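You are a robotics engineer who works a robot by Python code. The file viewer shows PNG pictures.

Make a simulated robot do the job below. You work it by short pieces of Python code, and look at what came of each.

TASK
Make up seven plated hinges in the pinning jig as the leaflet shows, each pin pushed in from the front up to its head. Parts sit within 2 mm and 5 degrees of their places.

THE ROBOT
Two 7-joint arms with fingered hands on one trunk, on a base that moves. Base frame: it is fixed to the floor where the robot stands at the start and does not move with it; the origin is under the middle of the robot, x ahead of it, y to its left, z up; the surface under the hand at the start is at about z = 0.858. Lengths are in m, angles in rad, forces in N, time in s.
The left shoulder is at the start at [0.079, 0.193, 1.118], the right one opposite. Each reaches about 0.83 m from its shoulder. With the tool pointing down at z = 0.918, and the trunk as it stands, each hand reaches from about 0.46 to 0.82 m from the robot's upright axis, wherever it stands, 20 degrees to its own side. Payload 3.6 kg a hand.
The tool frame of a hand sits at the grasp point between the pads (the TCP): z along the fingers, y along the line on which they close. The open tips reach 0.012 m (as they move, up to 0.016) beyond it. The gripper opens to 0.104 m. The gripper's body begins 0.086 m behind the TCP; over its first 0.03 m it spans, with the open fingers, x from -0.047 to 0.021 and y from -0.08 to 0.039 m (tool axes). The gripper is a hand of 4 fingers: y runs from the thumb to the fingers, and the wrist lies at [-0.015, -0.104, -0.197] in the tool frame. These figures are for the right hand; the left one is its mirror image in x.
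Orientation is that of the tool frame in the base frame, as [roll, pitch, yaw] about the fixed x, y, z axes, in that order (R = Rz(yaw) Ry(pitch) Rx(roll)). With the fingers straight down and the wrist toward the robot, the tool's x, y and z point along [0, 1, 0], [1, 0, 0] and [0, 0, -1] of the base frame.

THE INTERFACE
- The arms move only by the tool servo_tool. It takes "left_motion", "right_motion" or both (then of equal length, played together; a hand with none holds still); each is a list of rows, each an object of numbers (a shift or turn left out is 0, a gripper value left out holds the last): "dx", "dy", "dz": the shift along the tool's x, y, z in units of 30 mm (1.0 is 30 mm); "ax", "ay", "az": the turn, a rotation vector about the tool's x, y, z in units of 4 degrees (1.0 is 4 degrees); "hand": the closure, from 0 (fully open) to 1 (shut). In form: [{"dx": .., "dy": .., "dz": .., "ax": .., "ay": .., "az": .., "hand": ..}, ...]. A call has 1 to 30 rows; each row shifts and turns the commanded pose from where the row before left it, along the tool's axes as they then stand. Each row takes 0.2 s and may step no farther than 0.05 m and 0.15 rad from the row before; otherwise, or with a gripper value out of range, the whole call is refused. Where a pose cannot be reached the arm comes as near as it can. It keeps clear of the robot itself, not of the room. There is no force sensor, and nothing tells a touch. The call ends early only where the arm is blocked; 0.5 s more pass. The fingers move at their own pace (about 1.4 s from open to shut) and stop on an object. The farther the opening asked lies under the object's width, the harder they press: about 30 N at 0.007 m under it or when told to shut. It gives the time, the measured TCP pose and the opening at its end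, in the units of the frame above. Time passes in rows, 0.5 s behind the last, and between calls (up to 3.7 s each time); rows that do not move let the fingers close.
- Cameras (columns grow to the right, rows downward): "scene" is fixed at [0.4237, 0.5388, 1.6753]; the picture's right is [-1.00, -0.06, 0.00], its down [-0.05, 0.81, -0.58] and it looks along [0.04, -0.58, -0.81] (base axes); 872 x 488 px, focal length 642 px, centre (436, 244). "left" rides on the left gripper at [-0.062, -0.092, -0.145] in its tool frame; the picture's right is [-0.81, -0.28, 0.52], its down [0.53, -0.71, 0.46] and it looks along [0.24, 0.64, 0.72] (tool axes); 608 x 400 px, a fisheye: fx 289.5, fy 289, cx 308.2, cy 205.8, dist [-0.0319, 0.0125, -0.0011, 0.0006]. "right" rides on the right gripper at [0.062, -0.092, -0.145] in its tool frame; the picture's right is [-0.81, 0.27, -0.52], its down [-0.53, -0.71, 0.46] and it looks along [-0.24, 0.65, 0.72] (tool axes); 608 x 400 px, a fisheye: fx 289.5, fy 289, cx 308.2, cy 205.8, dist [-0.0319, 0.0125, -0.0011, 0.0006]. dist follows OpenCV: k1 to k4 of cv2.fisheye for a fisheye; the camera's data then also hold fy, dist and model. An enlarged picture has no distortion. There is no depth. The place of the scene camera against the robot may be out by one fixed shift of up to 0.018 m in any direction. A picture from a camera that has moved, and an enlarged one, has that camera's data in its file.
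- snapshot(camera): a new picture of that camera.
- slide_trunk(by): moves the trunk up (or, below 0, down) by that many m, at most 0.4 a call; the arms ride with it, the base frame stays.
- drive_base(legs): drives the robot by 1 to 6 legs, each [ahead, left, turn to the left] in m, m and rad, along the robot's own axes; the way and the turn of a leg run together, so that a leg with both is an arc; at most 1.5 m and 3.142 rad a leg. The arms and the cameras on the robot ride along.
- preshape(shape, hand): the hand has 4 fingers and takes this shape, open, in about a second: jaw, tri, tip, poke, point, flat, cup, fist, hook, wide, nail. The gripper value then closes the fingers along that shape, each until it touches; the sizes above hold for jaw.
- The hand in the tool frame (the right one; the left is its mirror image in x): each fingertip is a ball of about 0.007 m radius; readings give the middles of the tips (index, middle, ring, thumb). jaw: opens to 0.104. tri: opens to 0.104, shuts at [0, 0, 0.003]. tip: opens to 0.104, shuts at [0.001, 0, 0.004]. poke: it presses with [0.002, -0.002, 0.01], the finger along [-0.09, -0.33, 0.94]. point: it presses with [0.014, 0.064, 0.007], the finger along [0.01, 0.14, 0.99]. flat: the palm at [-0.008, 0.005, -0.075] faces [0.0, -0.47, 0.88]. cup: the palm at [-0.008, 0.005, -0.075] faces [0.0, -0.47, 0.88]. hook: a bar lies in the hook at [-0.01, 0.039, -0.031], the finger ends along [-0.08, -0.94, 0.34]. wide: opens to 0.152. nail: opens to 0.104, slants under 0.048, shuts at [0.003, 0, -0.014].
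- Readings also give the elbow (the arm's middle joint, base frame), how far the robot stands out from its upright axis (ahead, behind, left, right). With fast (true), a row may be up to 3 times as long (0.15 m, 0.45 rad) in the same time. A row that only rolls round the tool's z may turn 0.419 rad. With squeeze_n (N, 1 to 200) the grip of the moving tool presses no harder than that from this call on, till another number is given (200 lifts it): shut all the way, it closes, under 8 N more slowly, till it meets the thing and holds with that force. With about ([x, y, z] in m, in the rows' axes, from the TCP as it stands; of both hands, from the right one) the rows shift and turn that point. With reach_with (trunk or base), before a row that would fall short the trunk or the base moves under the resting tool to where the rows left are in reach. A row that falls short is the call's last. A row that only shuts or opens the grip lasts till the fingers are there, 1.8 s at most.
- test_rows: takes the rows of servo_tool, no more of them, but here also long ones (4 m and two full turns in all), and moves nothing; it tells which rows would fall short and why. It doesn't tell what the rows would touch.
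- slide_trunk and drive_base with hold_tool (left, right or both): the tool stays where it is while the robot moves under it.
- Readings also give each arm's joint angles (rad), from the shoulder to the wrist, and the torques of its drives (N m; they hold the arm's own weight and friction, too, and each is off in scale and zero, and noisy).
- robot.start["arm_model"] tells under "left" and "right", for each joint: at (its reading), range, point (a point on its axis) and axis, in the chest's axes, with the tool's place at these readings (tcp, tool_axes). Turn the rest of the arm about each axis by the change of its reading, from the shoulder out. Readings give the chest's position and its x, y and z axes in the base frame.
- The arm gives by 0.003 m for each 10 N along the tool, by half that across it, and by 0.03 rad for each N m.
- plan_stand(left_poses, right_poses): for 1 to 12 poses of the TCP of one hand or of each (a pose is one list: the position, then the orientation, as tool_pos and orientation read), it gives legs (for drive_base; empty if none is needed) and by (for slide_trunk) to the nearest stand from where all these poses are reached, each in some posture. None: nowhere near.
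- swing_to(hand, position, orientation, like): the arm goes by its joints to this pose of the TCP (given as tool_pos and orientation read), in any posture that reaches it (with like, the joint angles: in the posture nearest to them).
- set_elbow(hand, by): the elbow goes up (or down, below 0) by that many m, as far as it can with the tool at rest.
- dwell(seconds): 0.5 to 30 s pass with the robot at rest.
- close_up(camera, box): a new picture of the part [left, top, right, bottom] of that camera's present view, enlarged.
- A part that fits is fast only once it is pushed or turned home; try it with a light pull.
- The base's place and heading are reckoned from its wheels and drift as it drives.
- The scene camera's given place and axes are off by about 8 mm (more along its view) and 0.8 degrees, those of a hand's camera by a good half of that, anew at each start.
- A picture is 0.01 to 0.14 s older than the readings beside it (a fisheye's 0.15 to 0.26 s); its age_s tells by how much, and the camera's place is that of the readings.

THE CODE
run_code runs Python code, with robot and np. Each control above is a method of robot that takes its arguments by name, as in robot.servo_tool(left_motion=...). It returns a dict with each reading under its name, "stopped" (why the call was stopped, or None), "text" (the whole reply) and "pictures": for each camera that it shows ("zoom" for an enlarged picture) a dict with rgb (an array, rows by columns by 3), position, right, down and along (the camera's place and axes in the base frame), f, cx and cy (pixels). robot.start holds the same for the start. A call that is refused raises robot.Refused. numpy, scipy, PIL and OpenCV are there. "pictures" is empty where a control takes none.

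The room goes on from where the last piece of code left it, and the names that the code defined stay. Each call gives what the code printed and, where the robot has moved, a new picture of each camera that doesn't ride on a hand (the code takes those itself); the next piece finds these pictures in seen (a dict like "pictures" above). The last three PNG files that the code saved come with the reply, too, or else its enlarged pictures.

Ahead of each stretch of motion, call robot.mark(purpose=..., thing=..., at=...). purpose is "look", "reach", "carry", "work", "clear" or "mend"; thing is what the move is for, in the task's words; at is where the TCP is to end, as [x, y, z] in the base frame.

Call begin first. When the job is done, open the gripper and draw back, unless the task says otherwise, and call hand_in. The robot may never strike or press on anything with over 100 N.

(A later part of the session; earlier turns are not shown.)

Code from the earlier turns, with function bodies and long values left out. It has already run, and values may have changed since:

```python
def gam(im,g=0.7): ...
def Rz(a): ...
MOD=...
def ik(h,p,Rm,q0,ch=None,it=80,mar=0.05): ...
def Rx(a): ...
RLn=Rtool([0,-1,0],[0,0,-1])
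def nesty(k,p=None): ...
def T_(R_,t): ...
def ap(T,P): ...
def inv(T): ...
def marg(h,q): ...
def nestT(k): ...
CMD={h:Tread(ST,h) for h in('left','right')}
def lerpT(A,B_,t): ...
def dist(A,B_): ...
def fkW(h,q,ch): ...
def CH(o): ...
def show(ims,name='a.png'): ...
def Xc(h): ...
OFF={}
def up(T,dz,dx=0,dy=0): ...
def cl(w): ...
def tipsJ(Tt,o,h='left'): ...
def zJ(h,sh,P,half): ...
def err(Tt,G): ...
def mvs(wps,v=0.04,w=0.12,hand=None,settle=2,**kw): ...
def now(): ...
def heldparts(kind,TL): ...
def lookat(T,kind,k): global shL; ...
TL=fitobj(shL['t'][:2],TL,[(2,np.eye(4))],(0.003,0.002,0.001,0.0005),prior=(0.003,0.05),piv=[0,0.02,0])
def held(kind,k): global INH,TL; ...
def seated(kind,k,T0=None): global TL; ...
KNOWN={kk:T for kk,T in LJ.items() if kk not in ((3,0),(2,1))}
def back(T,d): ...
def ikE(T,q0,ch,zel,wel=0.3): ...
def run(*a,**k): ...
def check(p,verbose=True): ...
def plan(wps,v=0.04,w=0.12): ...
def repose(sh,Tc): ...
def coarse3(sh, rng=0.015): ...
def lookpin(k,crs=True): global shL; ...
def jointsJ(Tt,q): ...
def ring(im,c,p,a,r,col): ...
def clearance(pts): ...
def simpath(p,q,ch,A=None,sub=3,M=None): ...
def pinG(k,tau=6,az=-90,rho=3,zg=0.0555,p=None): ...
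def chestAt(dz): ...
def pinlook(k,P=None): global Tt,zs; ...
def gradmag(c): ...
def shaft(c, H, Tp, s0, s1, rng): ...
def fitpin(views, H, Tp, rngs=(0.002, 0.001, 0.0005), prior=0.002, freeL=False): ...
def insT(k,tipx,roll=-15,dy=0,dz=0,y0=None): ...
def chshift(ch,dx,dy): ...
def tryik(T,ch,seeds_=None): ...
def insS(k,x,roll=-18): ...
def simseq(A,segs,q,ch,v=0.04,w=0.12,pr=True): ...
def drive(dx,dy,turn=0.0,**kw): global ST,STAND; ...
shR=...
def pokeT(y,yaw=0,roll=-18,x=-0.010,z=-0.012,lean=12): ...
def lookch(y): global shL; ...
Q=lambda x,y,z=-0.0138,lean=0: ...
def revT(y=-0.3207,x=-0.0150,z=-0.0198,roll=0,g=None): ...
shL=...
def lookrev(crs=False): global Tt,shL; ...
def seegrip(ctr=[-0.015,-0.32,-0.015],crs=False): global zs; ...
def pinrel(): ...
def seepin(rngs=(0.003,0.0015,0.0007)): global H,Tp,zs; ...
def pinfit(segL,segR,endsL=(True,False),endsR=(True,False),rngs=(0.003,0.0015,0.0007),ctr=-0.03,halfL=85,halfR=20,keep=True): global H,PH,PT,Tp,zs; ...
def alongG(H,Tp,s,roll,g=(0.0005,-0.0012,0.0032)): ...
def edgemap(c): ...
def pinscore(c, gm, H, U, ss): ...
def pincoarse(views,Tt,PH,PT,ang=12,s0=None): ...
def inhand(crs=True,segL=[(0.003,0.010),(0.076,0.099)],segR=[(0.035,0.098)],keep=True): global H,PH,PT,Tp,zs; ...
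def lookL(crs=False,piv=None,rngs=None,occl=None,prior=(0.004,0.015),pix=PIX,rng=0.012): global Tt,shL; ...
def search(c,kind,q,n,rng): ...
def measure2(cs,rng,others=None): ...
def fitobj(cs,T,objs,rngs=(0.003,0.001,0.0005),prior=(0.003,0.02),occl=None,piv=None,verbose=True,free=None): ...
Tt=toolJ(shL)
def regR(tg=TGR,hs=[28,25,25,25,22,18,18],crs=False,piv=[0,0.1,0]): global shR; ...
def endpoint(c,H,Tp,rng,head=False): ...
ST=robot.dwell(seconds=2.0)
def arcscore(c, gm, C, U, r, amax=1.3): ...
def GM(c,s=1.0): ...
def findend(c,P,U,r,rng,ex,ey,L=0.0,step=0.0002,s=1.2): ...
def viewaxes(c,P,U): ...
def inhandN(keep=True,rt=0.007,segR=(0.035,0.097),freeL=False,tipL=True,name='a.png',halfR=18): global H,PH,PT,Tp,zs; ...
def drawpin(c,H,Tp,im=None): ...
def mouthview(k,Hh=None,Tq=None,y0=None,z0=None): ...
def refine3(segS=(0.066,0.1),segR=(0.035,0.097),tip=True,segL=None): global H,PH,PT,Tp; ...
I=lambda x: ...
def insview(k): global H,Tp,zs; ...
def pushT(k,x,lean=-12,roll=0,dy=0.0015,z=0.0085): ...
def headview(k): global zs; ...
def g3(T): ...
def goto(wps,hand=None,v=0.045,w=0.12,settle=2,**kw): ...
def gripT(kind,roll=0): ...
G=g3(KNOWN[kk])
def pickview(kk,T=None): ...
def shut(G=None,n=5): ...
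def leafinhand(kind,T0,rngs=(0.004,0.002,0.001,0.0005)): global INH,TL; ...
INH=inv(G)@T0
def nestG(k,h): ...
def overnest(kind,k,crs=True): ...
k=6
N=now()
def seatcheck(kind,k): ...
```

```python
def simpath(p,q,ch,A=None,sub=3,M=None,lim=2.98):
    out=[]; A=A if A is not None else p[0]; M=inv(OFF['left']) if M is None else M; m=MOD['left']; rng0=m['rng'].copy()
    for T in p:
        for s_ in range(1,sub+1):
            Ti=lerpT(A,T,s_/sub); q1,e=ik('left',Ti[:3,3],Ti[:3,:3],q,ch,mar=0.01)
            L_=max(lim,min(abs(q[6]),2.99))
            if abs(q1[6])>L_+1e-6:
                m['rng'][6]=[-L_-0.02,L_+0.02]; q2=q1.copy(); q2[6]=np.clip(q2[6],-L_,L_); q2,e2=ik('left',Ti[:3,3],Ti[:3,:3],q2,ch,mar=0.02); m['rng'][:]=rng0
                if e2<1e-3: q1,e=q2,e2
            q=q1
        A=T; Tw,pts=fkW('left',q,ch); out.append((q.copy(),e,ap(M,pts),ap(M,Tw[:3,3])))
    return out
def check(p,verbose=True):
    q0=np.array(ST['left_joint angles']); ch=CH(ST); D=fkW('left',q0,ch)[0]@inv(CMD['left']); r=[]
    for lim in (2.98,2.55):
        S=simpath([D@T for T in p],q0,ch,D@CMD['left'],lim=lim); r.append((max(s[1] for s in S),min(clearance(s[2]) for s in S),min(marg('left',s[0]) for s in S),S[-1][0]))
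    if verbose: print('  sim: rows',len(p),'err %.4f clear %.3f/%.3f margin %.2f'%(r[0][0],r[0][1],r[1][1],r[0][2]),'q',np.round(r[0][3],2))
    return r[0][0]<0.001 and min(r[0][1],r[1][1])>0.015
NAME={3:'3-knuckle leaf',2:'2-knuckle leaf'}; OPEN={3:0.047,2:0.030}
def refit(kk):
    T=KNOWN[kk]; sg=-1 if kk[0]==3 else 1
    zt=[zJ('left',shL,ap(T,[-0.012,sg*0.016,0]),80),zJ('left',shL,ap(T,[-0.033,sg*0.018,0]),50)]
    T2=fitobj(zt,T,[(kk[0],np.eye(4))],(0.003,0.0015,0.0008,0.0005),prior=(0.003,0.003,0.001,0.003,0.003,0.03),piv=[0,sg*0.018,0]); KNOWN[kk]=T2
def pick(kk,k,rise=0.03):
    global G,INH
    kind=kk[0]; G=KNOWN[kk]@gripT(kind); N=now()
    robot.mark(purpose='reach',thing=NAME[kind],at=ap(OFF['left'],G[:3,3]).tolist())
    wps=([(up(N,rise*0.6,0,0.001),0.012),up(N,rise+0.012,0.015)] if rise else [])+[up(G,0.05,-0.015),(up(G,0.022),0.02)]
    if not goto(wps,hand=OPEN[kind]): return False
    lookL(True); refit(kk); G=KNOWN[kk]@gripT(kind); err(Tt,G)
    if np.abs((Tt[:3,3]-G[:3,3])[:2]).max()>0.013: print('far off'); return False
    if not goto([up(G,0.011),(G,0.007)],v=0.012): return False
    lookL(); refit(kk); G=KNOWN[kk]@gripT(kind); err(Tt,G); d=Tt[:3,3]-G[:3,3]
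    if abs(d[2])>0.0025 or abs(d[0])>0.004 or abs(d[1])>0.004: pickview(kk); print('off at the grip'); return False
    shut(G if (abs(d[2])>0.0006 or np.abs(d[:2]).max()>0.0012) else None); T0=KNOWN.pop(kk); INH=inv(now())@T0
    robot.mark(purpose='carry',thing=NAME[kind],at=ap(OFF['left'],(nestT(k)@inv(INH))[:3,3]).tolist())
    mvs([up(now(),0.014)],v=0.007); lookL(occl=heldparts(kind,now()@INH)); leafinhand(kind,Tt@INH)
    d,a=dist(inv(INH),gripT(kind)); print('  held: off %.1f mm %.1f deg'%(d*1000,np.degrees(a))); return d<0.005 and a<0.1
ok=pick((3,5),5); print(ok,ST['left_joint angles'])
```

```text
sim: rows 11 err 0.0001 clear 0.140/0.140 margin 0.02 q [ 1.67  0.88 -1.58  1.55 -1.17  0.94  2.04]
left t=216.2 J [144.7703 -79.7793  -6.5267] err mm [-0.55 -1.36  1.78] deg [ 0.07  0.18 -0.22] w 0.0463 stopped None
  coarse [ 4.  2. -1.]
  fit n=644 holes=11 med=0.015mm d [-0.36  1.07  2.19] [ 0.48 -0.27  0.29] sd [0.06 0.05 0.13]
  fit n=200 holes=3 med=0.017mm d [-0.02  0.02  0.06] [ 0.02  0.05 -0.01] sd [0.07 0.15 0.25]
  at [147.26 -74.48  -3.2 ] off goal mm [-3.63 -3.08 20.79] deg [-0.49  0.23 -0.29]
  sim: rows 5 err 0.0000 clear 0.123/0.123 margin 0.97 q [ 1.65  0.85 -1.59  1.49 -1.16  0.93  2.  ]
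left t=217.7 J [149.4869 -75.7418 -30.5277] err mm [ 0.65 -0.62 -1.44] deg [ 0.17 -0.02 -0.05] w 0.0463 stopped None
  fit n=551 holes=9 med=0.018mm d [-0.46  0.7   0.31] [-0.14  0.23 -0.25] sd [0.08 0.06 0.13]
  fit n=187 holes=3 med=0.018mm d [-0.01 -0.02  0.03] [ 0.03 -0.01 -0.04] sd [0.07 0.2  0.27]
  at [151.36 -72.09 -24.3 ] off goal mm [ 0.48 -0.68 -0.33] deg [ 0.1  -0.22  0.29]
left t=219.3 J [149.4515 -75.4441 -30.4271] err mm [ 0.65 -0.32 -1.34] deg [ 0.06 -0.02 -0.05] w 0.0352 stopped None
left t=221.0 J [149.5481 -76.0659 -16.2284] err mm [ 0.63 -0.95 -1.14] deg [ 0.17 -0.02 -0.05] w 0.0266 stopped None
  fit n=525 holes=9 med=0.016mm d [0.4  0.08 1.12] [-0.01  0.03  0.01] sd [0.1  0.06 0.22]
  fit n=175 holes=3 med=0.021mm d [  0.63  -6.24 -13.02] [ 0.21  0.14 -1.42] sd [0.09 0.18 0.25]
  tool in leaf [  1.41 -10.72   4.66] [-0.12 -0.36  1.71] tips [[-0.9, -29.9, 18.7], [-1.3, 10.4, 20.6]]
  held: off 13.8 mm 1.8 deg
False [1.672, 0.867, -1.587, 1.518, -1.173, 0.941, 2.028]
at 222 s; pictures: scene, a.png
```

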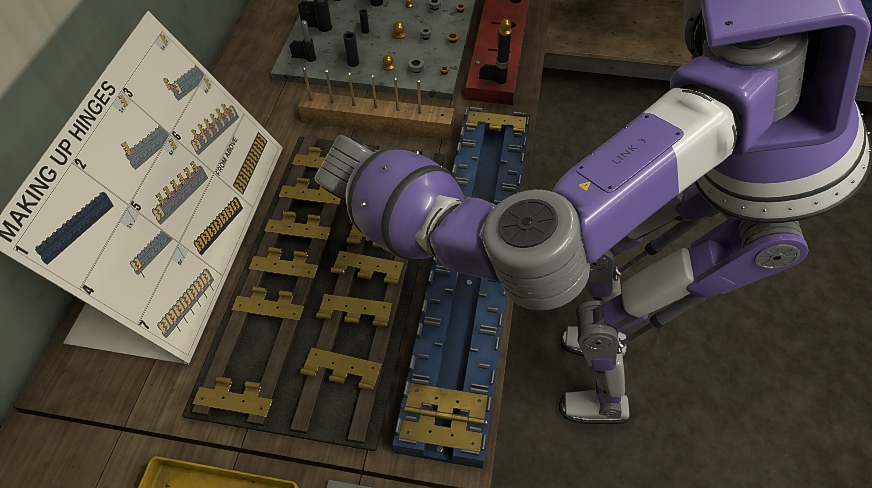

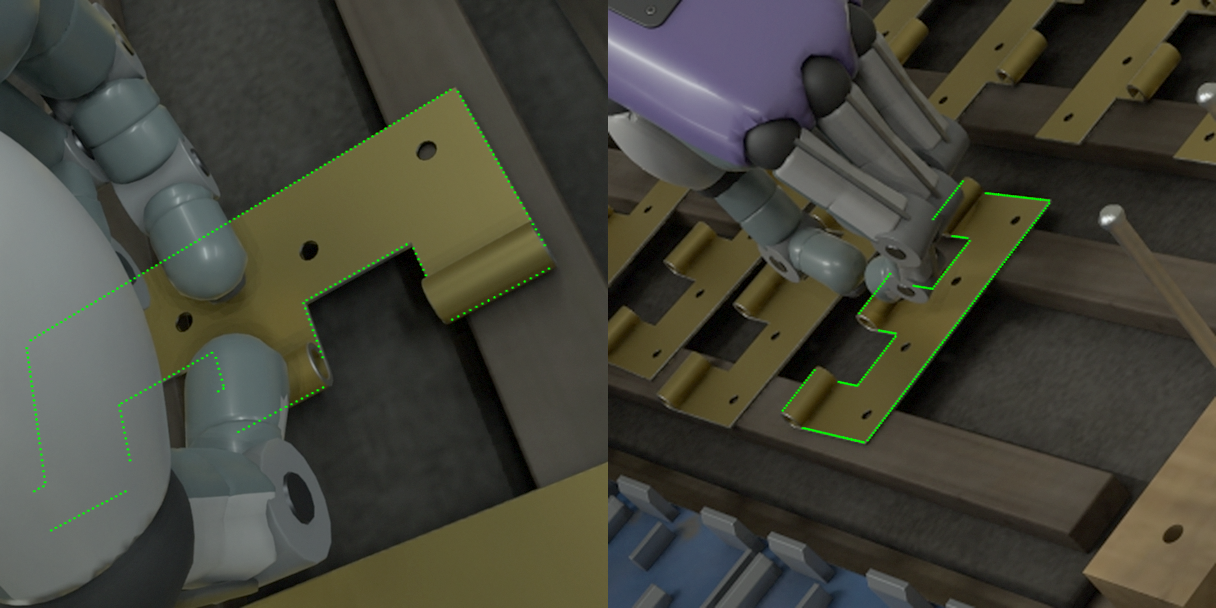

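```python
def gripT(kind,roll=0): return T_(RLn,[0.0025,0.0247,-0.0094]) if kind==2 else T_(RLn,[0.0018,-0.0163,-0.0097])
kk=(3,5); KNOWN[kk]=T_(Rz(np.arctan2(TL[1,0],TL[0,0])),[TL[0,3],TL[1,3],-0.016]); print(TL[:3,3])
def grab(kk,k):
    global G,INH
    kind=kk[0]
    lookL(); refit(kk); G=KNOWN[kk]@gripT(kind); err(Tt,G); d=Tt[:3,3]-G[:3,3]; print('  tips in leaf',np.round(ap(inv(KNOWN[kk]),tipsJ(Tt,ST))[[0,3]]*1000,1).tolist())
    if abs(d[2])>0.0025 or abs(d[0])>0.004 or abs(d[1])>0.004: pickview(kk); print('off at the grip'); return False
    shut(G if (d[2]>0.0005 or d[2]<-0.001 or np.abs(d[:2]).max()>0.0012) else None); T0=KNOWN.pop(kk); INH=inv(now())@T0
    robot.mark(purpose='carry',thing=NAME[kind],at=ap(OFF['left'],(nestT(k)@inv(INH))[:3,3]).tolist())
    mvs([up(now(),0.014)],v=0.007); lookL(occl=heldparts(kind,now()@INH)); leafinhand(kind,Tt@INH)
    d,a=dist(inv(INH),gripT(kind)); print('  held: off %.1f mm %.1f deg'%(d*1000,np.degrees(a))); return d<0.006 and a<0.1
def pick(kk,k,rise=0.03):
    global G,INH
    kind=kk[0]; G=KNOWN[kk]@gripT(kind); N=now()
    robot.mark(purpose='reach',thing=NAME[kind],at=ap(OFF['left'],G[:3,3]).tolist())
    wps=([(up(N,rise*0.6,0,0.001),0.012),up(N,rise+0.012,0.015)] if rise else [])+[up(G,0.05,-0.015),(up(G,0.023),0.02)]
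    if not goto(wps,hand=OPEN[kind]): return False
    lookL(True); refit(kk); G=KNOWN[kk]@gripT(kind); err(Tt,G)
    if np.abs((Tt[:3,3]-G[:3,3])[:2]).max()>0.013: print('far off'); return False
    return goto([up(G,0.012),(G,0.007)],v=0.012) and grab(kk,k)
G=KNOWN[kk]@gripT(3); robot.mark(purpose='mend',thing=NAME[3],at=ap(OFF['left'],G[:3,3]).tolist())
run(pl=[CMD['left']],hl=[cl(0.047)])
ok=goto([up(G,0.012),(G,0.007)],v=0.008) and grab(kk,5); print(ok)
```

```text
[ 0.149  -0.0615 -0.016 ]
left t=222.9 J [149.56   -76.1652 -16.2286] err mm [ 0.63 -1.05 -1.14] deg [ 0.17 -0.02 -0.05] w 0.0469 stopped None
  sim: rows 5 err 0.0000 clear 0.119/0.119 margin 0.98 q [ 1.65  0.83 -1.59  1.47 -1.16  0.94  1.98]
left t=224.4 J [151.4402 -81.9558 -29.5427] err mm [ 1.85 -1.45 -0.17] deg [-0.27 -0.29  0.12] w 0.0468 stopped None
  fit n=588 holes=9 med=0.015mm d [-0.02  0.26 -1.07] [ 0.38  0.31 -0.13] sd [0.08 0.06 0.12]
  fit n=177 holes=3 med=0.020mm d [-0.04  0.12  0.11] [ 0.05  0.   -0.  ] sd [0.07 0.18 0.24]
  at [151.63 -77.95 -24.63] off goal mm [ 0.06 -0.38  0.96] deg [-0.44 -0.32  0.13]
  tips in leaf [[0.2, -47.5, 5.9], [1.6, 13.6, 6.0]]
left t=226.2 J [149.7842 -80.7435 -29.7375] err mm [ 0.37 -0.43  0.59] deg [-0.36  0.05 -0.21] w 0.0354 stopped None
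left t=227.9 J [150.1891 -81.4275 -16.3394] err mm [ 0.57 -1.06 -0.01] deg [-0.23  0.04 -0.21] w 0.0261 stopped None
  fit n=542 holes=9 med=0.015mm d [0.14 0.06 0.22] [-0.04 -0.25  0.34] sd [0.08 0.05 0.18]
  fit n=166 holes=3 med=0.023mm d [  1.11  -5.21 -13.94] [ 0.14 -0.18 -3.37] sd [0.1  0.19 0.27]
  tool in leaf [  0.29 -11.05   4.22] [-0.14  0.18  3.37] tips [[-1.5, -28.5, 20.0], [-3.0, 10.0, 20.2]]
  held: off 15.0 mm 3.4 deg
False
at 229 s; pictures: scene, a.png
```

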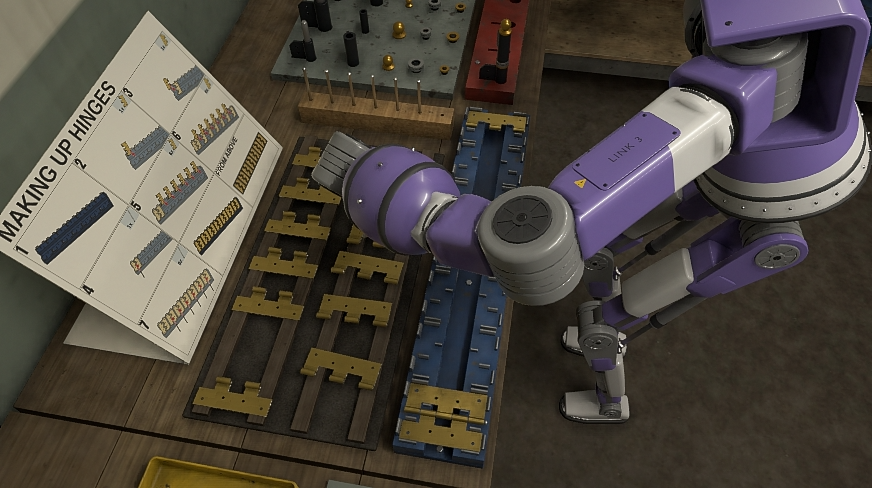

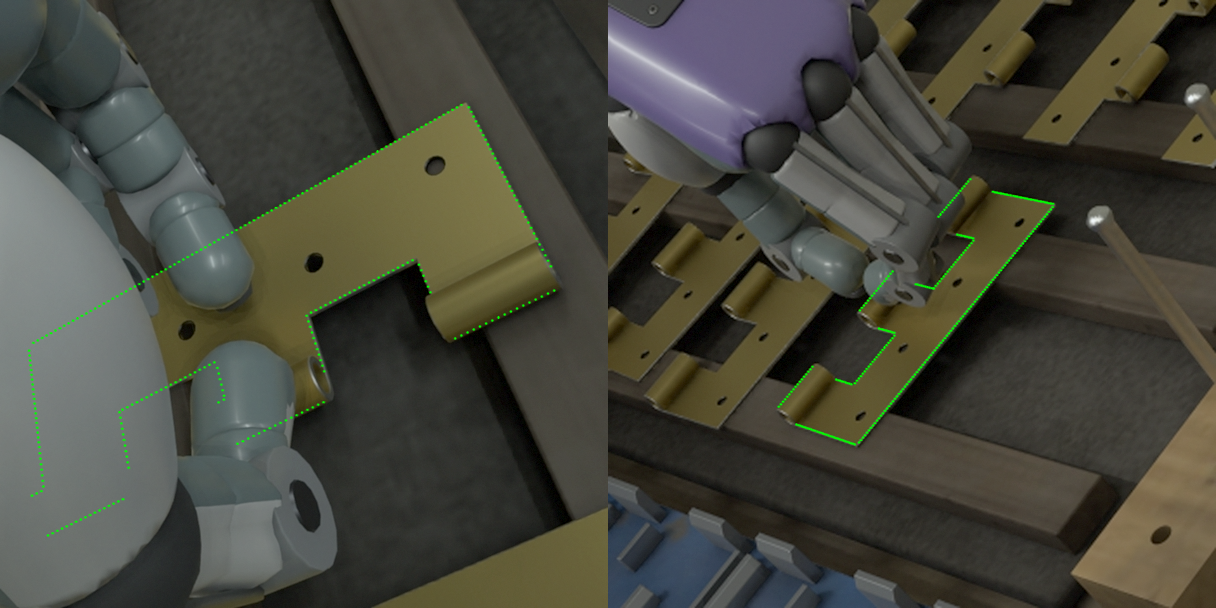

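```python
def gripT(kind,roll=0): return T_(RLn,[0.0025,0.0247,-0.0100]) if kind==2 else T_(RLn,[0.0018,-0.0163,-0.0108])
KNOWN[kk]=T_(Rz(np.arctan2(TL[1,0],TL[0,0])),[TL[0,3],TL[1,3],-0.016]); G=KNOWN[kk]@gripT(3)
robot.mark(purpose='mend',thing=NAME[3],at=ap(OFF['left'],G[:3,3]).tolist())
run(pl=[CMD['left']],hl=[cl(0.047)])
goto([up(G,0.012),(G,0.007)],v=0.008); lookL(); refit(kk); G=KNOWN[kk]@gripT(3); err(Tt,G); tz=ap(inv(KNOWN[kk]),tipsJ(Tt,ST))[[0,3]]; print(np.round(tz*1000,1).tolist())
if tz[0,2]<0.0048:
    shut(); lookL(); T0=KNOWN.pop(kk); leafinhand(3,T0); print(ST['left_grip_width'])
    za=zJ('left',shL,ap(TL,[0,-0.038,0.002]),22); zb=zJ('left',shL,ap(TL,[0,0.004,0.004]),28); zc=zJ('right',shR,ap(TL,[0,-0.016,0.003]),10); show([gam(z['rgb'],0.55) for z in (za,zb,zc)],'b.png')
```

```text
left t=229.6 J [150.0778 -81.3399 -16.439 ] err mm [ 0.47 -0.96 -0.11] deg [-0.23  0.04 -0.21] w 0.0479 stopped None
  sim: rows 5 err 0.0000 clear 0.119/0.119 margin 0.99 q [ 1.64  0.8  -1.57  1.43 -1.14  0.99  1.91]
left t=231.1 J [150.4987 -87.6008 -32.8514] err mm [-0.61 -1.94 -1.49] deg [ 0.01 -0.38  0.18] w 0.0482 stopped None
  fit n=527 holes=10 med=0.014mm d [0.43 0.38 0.42] [-0.14  0.16 -0.39] sd [0.07 0.06 0.12]
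  fit n=184 holes=2 med=0.018mm d [ 0.03 -0.09 -0.06] [0.02 0.01 0.01] sd [0.08 0.23 0.31]
  at [152.42 -83.27 -27.22] off goal mm [-0.46 -0.29 -0.36] deg [ 0.13 -0.17  0.38]
[[0.7, -47.5, 2.1], [-0.0, 14.9, 2.2]]
left t=232.9 J [150.2948 -86.7215 -31.5494] err mm [-0.71 -1.04 -0.19] deg [-0.22 -0.35  0.18] w 0.0361 stopped None
  fit n=519 holes=10 med=0.035mm d [-0.05  0.07 -1.17] [ 0.28 -0.13 -0.04] sd [0.1  0.07 0.26]
  fit n=172 holes=2 med=0.028mm d [-0.21  1.1   1.09] [ 1.57  0.17 -0.23] sd [0.09 0.25 0.31]
  tool in leaf [  1.64 -18.06 -11.07] [-1.73 -0.21  0.65] tips [[0.2, -42.7, 4.7], [0.3, 8.2, 3.3]]
0.0361
at 233 s; pictures: scene, a.png, b.png
```

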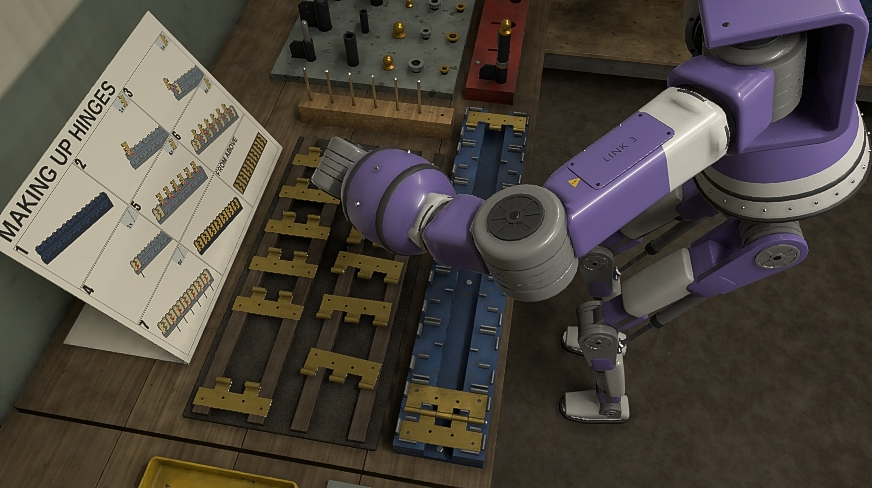

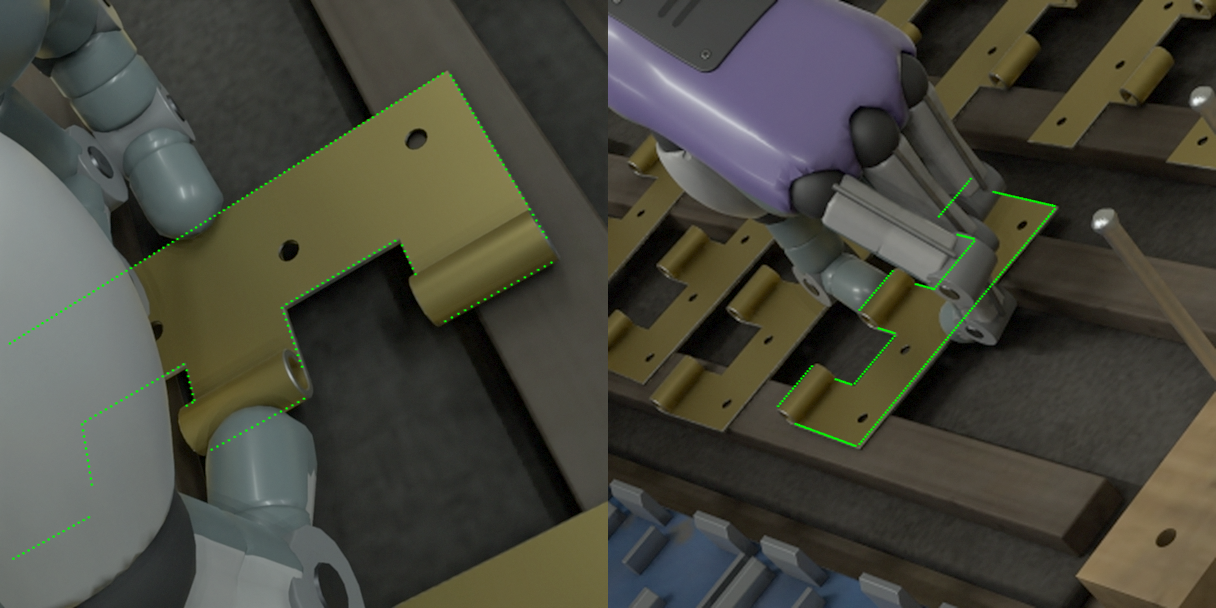

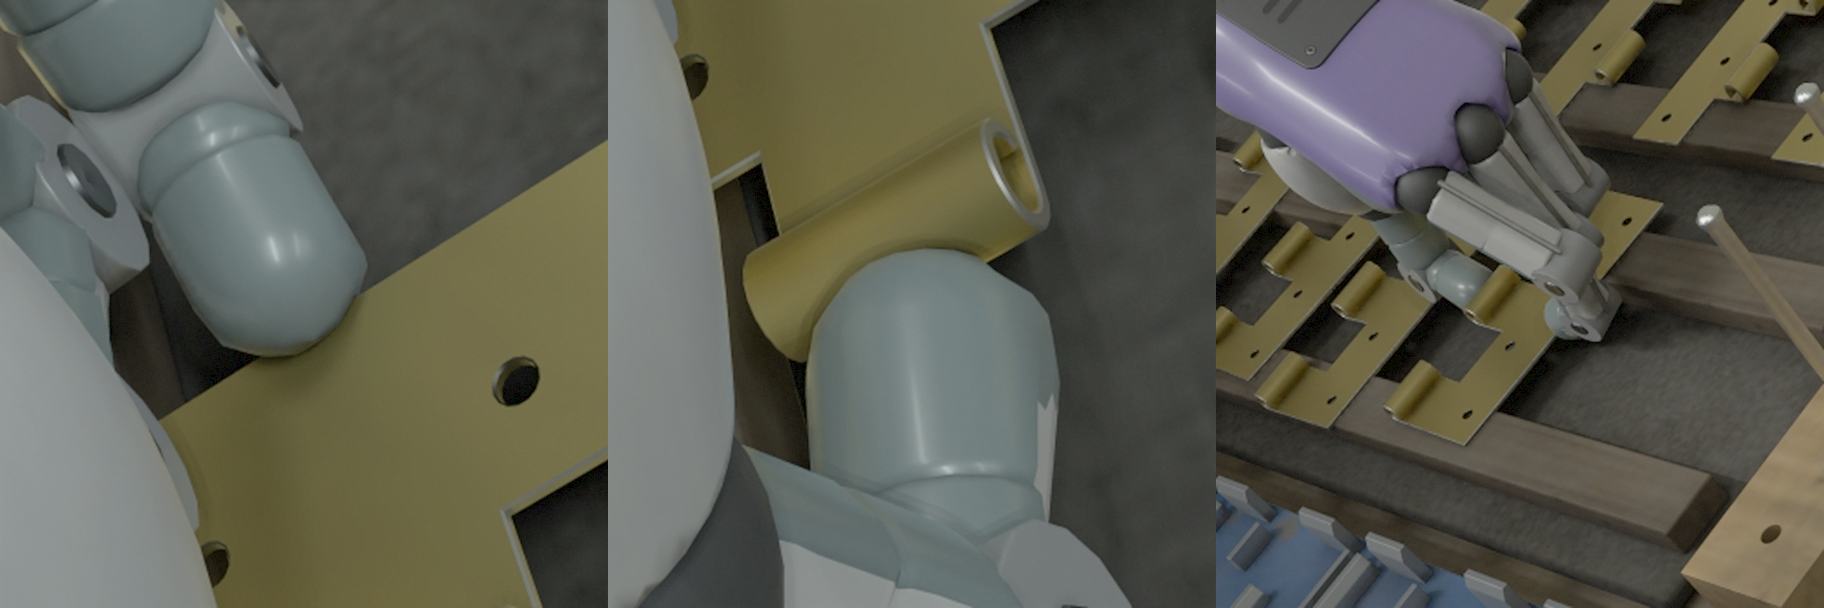

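```python
k=5; robot.mark(purpose='carry',thing=NAME[3],at=ap(OFF['left'],(nestT(k)@inv(INH))[:3,3]).tolist())
mvs([up(now(),0.014)],v=0.007); lookL(occl=heldparts(3,now()@INH)); leafinhand(3,Tt@INH)
```

```text
left t=234.6 J [152.713  -87.3703 -16.1548] err mm [ 1.54 -1.85  1.21] deg [-0.02 -0.14  0.18] w 0.0287 stopped None
  fit n=537 holes=9 med=0.014mm d [-0.63  0.32  1.23] [-0.27  0.12 -0.  ] sd [0.07 0.04 0.14]
  fit n=167 holes=3 med=0.020mm d [  0.82  -7.29 -13.57] [-1.73  0.02 -3.  ] sd [0.1  0.2  0.28]
  tool in leaf [  0.45 -10.82   2.72] [ 0.01 -0.29  3.65] tips [[-1.3, -29.7, 17.5], [-2.8, 10.4, 19.0]]
at 236 s; pictures: scene, a.png
```

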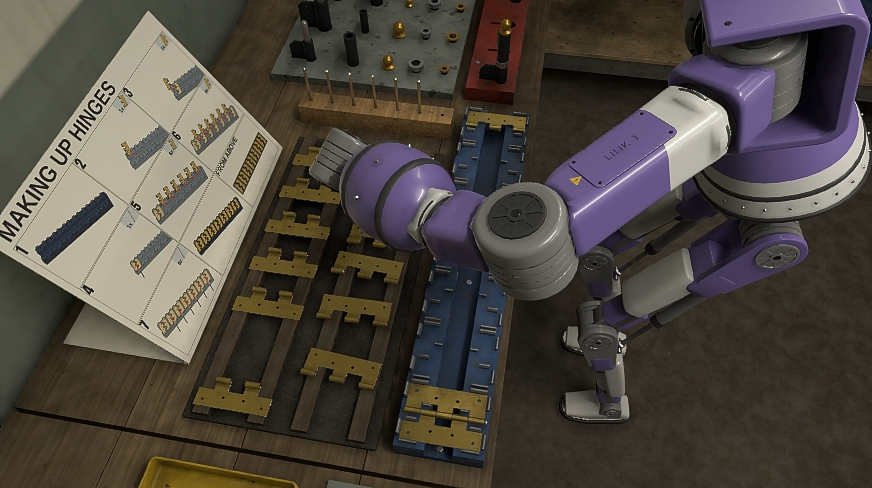

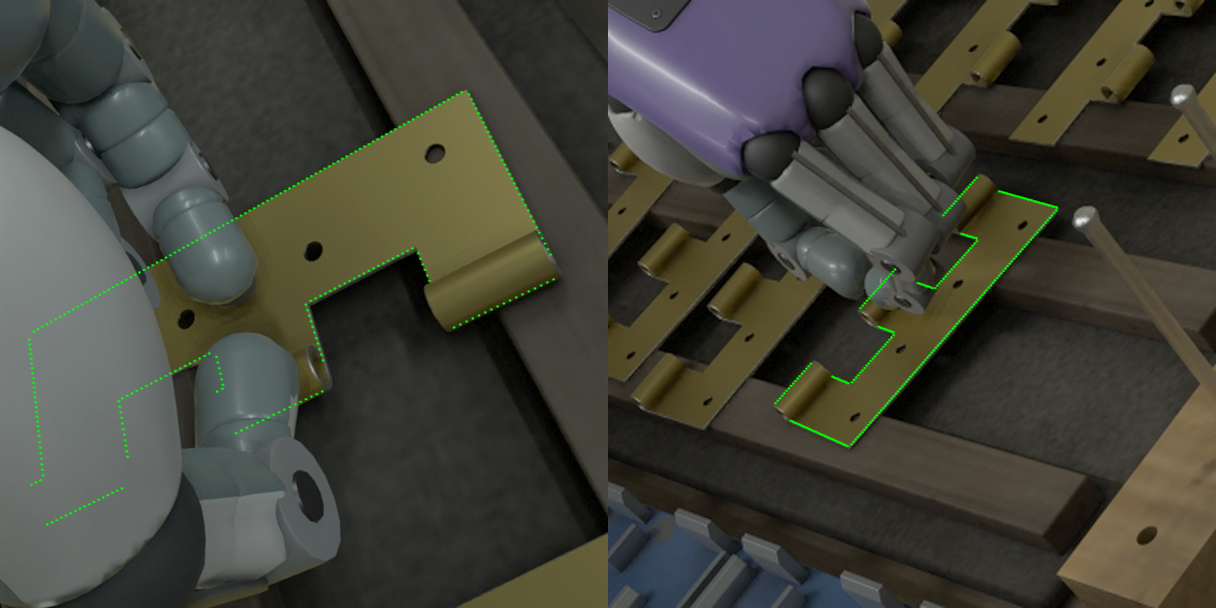

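```python
def gripT(kind,roll=0): return T_(RLn,[0.0025,0.0247,-0.0085]) if kind==2 else T_(Rx(np.radians(1.5))@RLn,[0.0,-0.0163,0.0052])
KNOWN[kk]=T_(Rz(np.arctan2(TL[1,0],TL[0,0])),[TL[0,3],TL[1,3],-0.016]); G=KNOWN[kk]@gripT(3)
robot.mark(purpose='mend',thing=NAME[3],at=ap(OFF['left'],G[:3,3]).tolist())
mvs([up(G,0.026)],v=0.015,settle=0); ST=robot.preshape(shape='tri',hand='left')
run(pl=[CMD['left']],hl=[cl(0.048)],squeeze_n=5)
goto([up(G,0.010),(G,0.006)],v=0.01); lookL(); refit(kk); G=KNOWN[kk]@gripT(3); err(Tt,G)
print(ST['left_fingertips'],np.round(ap(inv(KNOWN[kk]),tipsJ(Tt,ST))[[0,1,3]]*1000,1).tolist()); pickview(kk)
```

```text
left t=236.9 J [150.5455 -90.8045   9.6428] err mm [ 0.26  0.39 -1.47] deg [-0.12 -0.16  0.1 ] w 0.0 stopped None
left t=239.6 J [150.4587 -90.9162   9.9428] err mm [ 0.16  0.29 -1.17] deg [-0.12 -0.16  0.1 ] w 0.0477 stopped None
  sim: rows 5 err 0.0000 clear 0.137/0.137 margin 0.93 q [ 1.68  0.78 -1.57  1.45 -1.16  1.05  1.92]
left t=241.0 J [150.8643 -92.1234 -16.1603] err mm [ 0.61 -1.06 -1.27] deg [-0.12 -0.16  0.1 ] w 0.0475 stopped None
  fit n=623 holes=10 med=0.013mm d [-0.62 -1.47 -0.72] [ 0.09 -0.08  0.05] sd [0.05 0.04 0.09]
  fit n=188 holes=2 med=0.033mm d [-0.    0.05  0.13] [-0.06  0.    0.02] sd [0.07 0.22 0.33]
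  at [152.88 -87.59 -10.08] off goal mm [0.62 1.41 0.59] deg [-0.02  0.08 -0.07]
[[-0.0083, 0.0313, 0.0045], [0.0082, 0.0313, 0.0038], [0.0257, -0.0066, -0.0552], [0.0002, -0.0316, 0.0029]] [[-7.8, -46.0, 0.5], [8.7, -46.0, 1.2], [0.7, 16.8, 3.7]]
  tips in leaf [[-7.8, -46.0, 0.5], [0.7, 16.8, 3.7]]
at 241 s; pictures: scene, a.png
```

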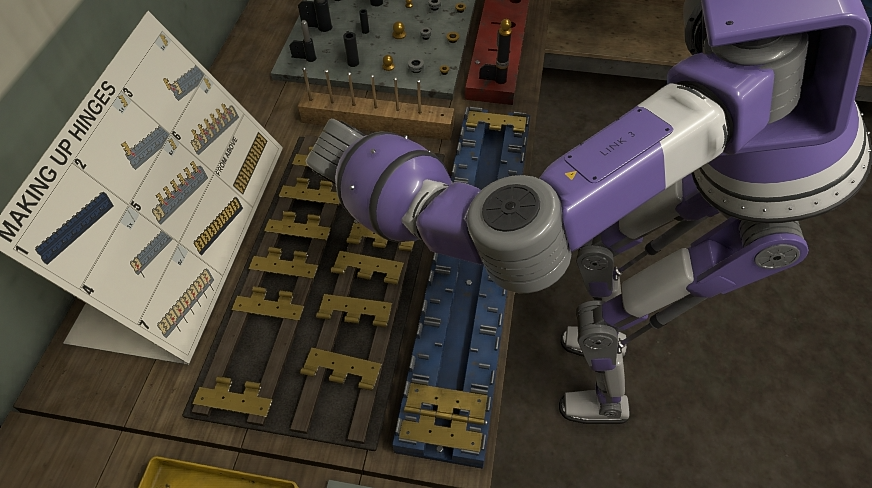

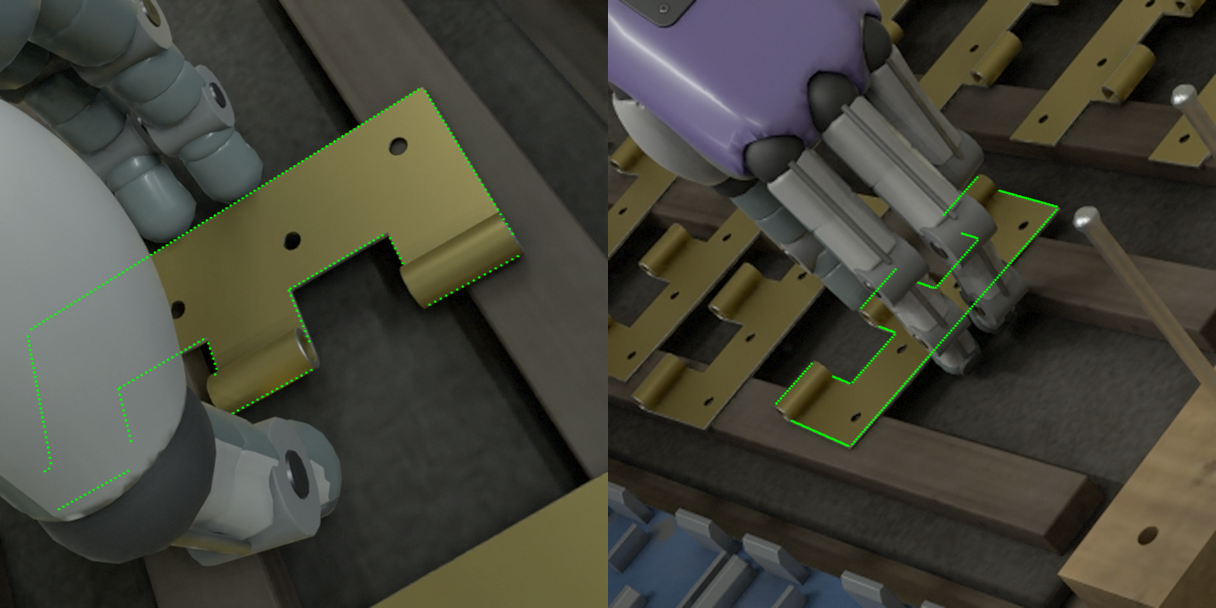

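```python
run(pl=[CMD['left']]*5,hl=[1.0]+[None]*4,squeeze_n=6); T0=KNOWN.pop(kk); INH=inv(now())@T0; print(ST['left_fingertips'])
robot.mark(purpose='carry',thing=NAME[3],at=ap(OFF['left'],(nestT(k)@inv(INH))[:3,3]).tolist())
mvs([up(now(),0.012)],v=0.005,settle=3); lookL(occl=heldparts(3,now()@INH)); leafinhand(3,Tt@INH); print(np.round(ap(inv(TL),tipsJ(Tt,ST))[[0,1,3]]*1000,1).tolist())
```

```text
left t=242.9 J [150.8524 -92.0241 -16.1601] err mm [ 0.61 -0.96 -1.27] deg [-0.12 -0.16  0.1 ] w 0.0371 stopped None
[[-0.009, 0.0251, 0.0037], [0.0084, 0.0261, 0.0045], [0.0252, -0.0055, -0.0637], [-0.0003, -0.0267, 0.0029]]
left t=244.4 J [150.5018 -92.2937  -3.3599] err mm [ 0.16 -1.12 -0.47] deg [-0.14 -0.27  0.1 ] w 0.0326 stopped None
  fit n=585 holes=8 med=0.013mm d [0.42 0.35 1.93] [0.04 0.02 0.01] sd [0.06 0.04 0.11]
  fit n=168 holes=2 med=0.036mm d [ 1.    1.16 -1.86] [10.39  0.03 -0.92] sd [0.1  0.32 0.34]
  tool in leaf [ -0.54 -14.67   7.17] [-8.92  0.05  0.85] tips [[-8.2, -37.0, 6.6], [-0.9, 7.7, 0.8]]
[[-8.2, -37.0, 6.6], [8.8, -38.5, 6.6], [-0.9, 7.7, 0.8]]
at 244 s; pictures: scene, a.png
```

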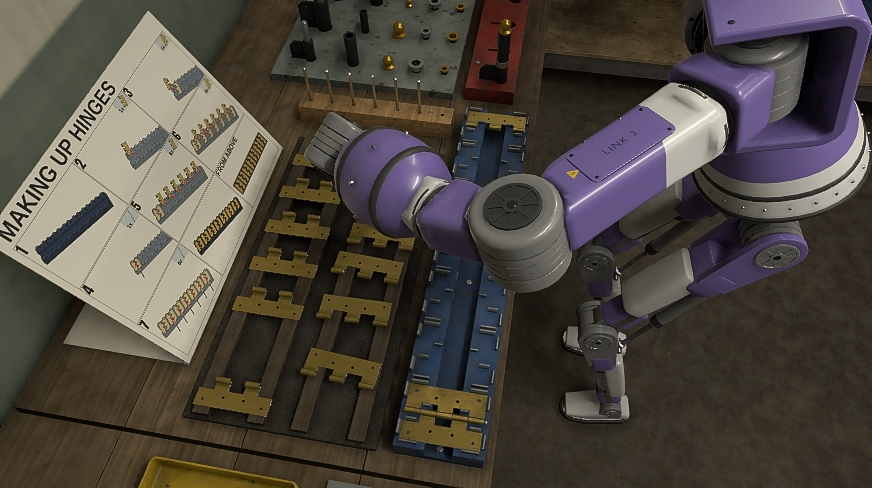

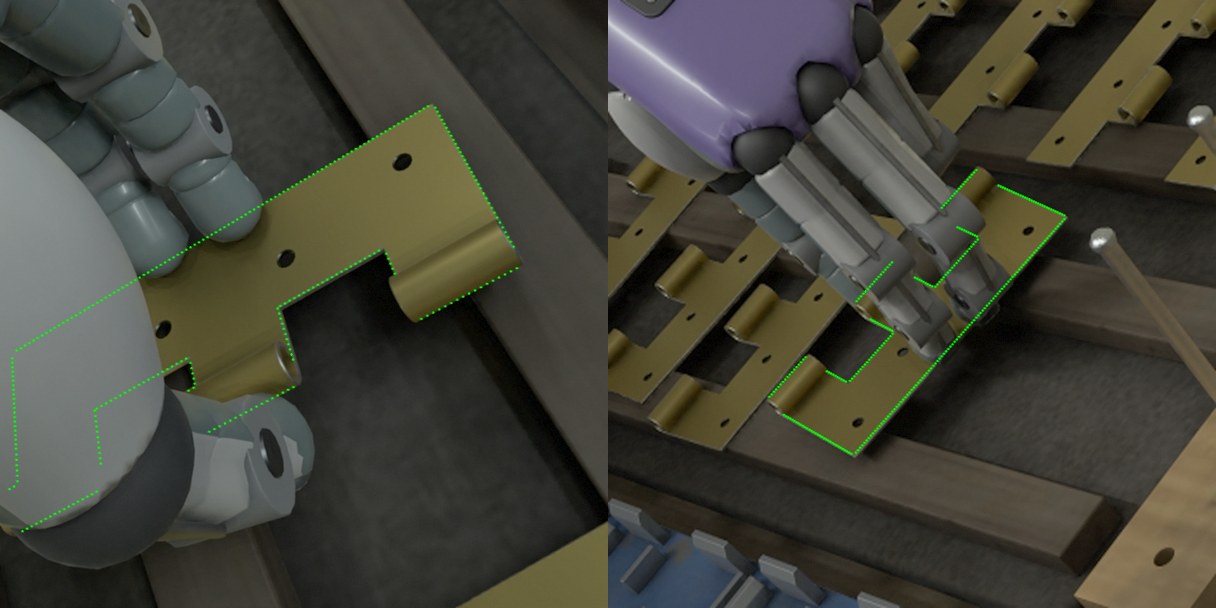

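```python
print('edge z',ap(TL,[[-0.04,-0.0364,0],[0.04,-0.0364,0],[0,0,0]])[:,2]*1000)
ST=robot.dwell(seconds=1.5); leafinhand(3,TL); print(np.round(ap(inv(TL),tipsJ(Tt,ST))[[0,1,3]]*1000,1).tolist(),ST['left_fingertips'],ST['left_grip_width'])
print('edge z',ap(TL,[[-0.04,-0.0364,0],[0.04,-0.0364,0],[0,0,0]])[:,2]*1000)
zc=zJ('right',shR,ap(TL,[0,-0.03,0.003]),10); za=zJ('left',shL,ap(TL,[0,-0.036,0.002]),28); show([gam(za['rgb'],0.55),gam(zc['rgb'],0.55)],'b.png')
```

```text
edge z [-10.8829 -11.0084  -4.4477]
  fit n=159 holes=2 med=0.030mm d [ 0.04 -0.01  0.24] [ 0.9  -0.1   0.48] sd [0.09 0.32 0.34]
  tool in leaf [ -0.54 -14.55   6.88] [-9.82  0.19  0.38] tips [[-8.4, -36.9, 6.7], [-0.7, 7.7, 0.2]]
[[-8.4, -36.9, 6.7], [8.6, -38.5, 6.6], [-0.7, 7.7, 0.2]] [[-0.008, 0.0219, 0.004], [0.009, 0.0236, 0.0043], [0.0251, -0.004, -0.0649], [0.0, -0.0231, 0.0028]] 0.0329
edge z [-11.0633 -10.9317  -3.9379]
at 246 s; pictures: scene, a.png, b.png
```

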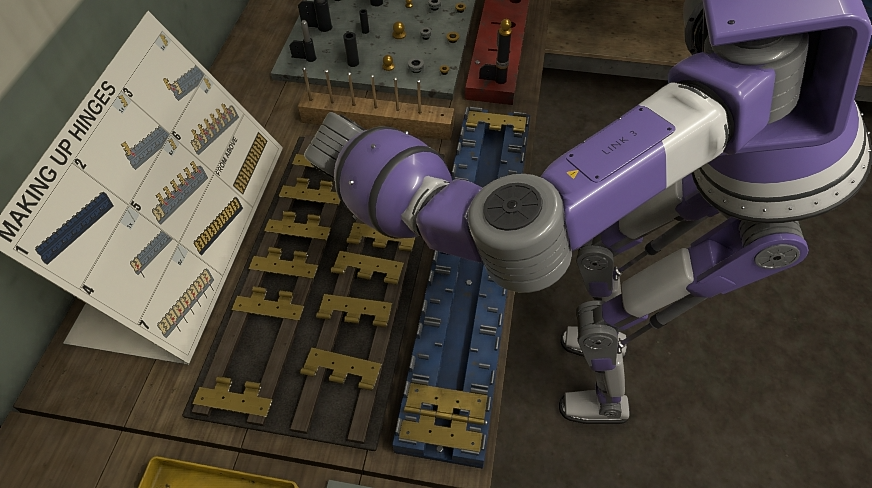

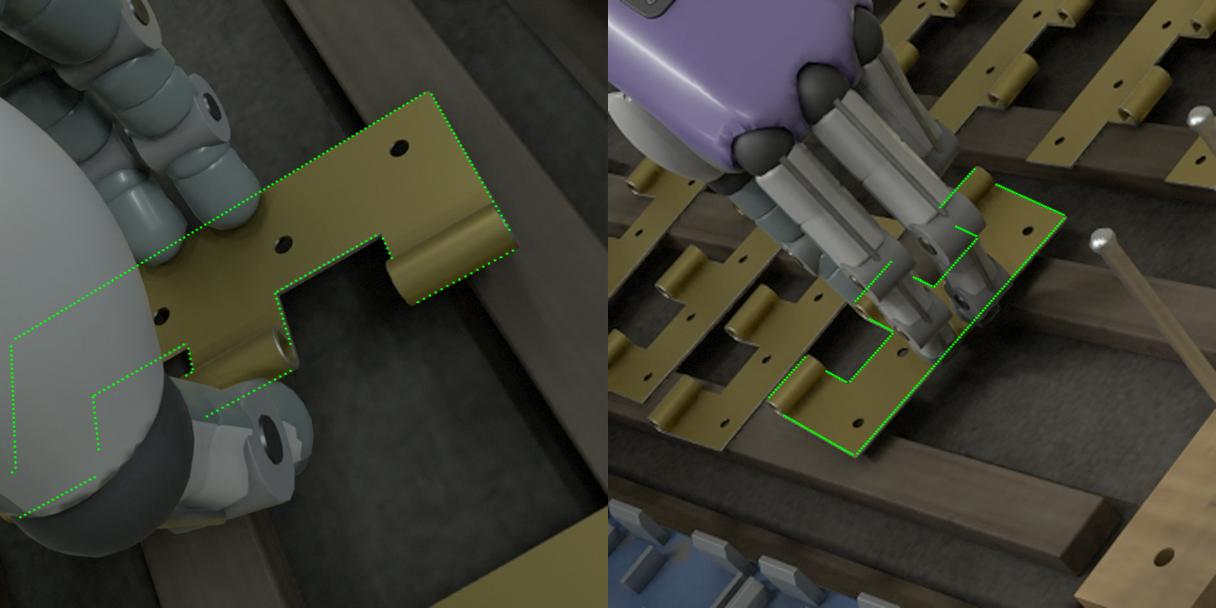

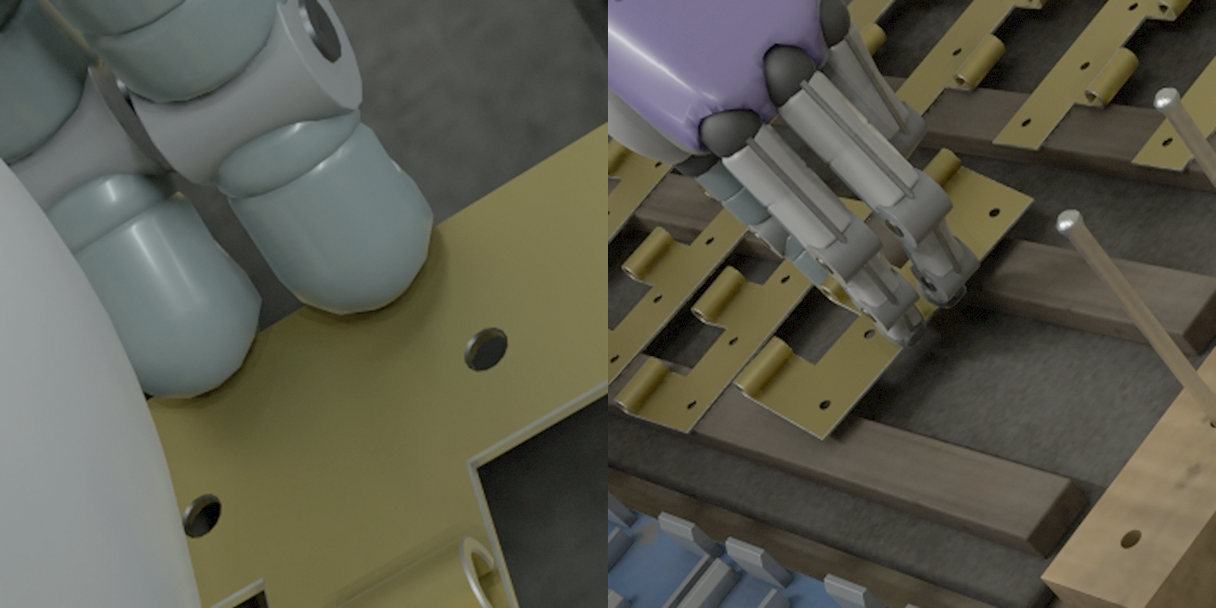

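```python
N=now()
if goto([(up(N,0.024,-0.012),0.018),up(nestG(k,0.03),0,0.04,0.03),(up(nestG(k,0.0175),0,-0.002),0.02)],v=0.035): overnest(3,k); print(np.round(ap(inv(TL),tipsJ(Tt,ST))[[0,1,3]]*1000,1).tolist())
```

```text
sim: rows 10 err 0.0002 clear 0.147/0.147 margin 0.33 q [ 1.64  1.   -1.66  2.19 -1.49  0.65  2.52]
left t=248.5 J [  -2.3755 -187.1686   21.4389] err mm [ 2.29  1.02 -0.58] deg [-0.06 -0.1  -0.24] w 0.0328 stopped None
  coarse [-5. -2. -1.]
  fit n=854 holes=6 med=0.048mm d [-0.4   0.31 -0.22] [-0.2  0.   0.4] sd [0.04 0.05 0.1 ]
  fit n=144 holes=2 med=0.024mm d [ 0.22  0.41 -0.31] [ 0.26  0.13 -0.54] sd [0.09 0.29 0.3 ]
  tool in leaf [ -0.81 -14.93   7.17] [-10.08   0.01   0.9 ] tips [[-7.6, -36.6, 6.6], [-0.3, 8.8, 0.1]]
  at [   3.81 -168.38   18.5 ] off goal mm [ 3.81  2.01 18.5 ] deg [ 0.46  0.13 -0.93]
[[-7.6, -36.6, 6.6], [8.6, -38.8, 7.1], [-0.3, 8.8, 0.1]]
at 249 s; pictures: scene, a.png
```

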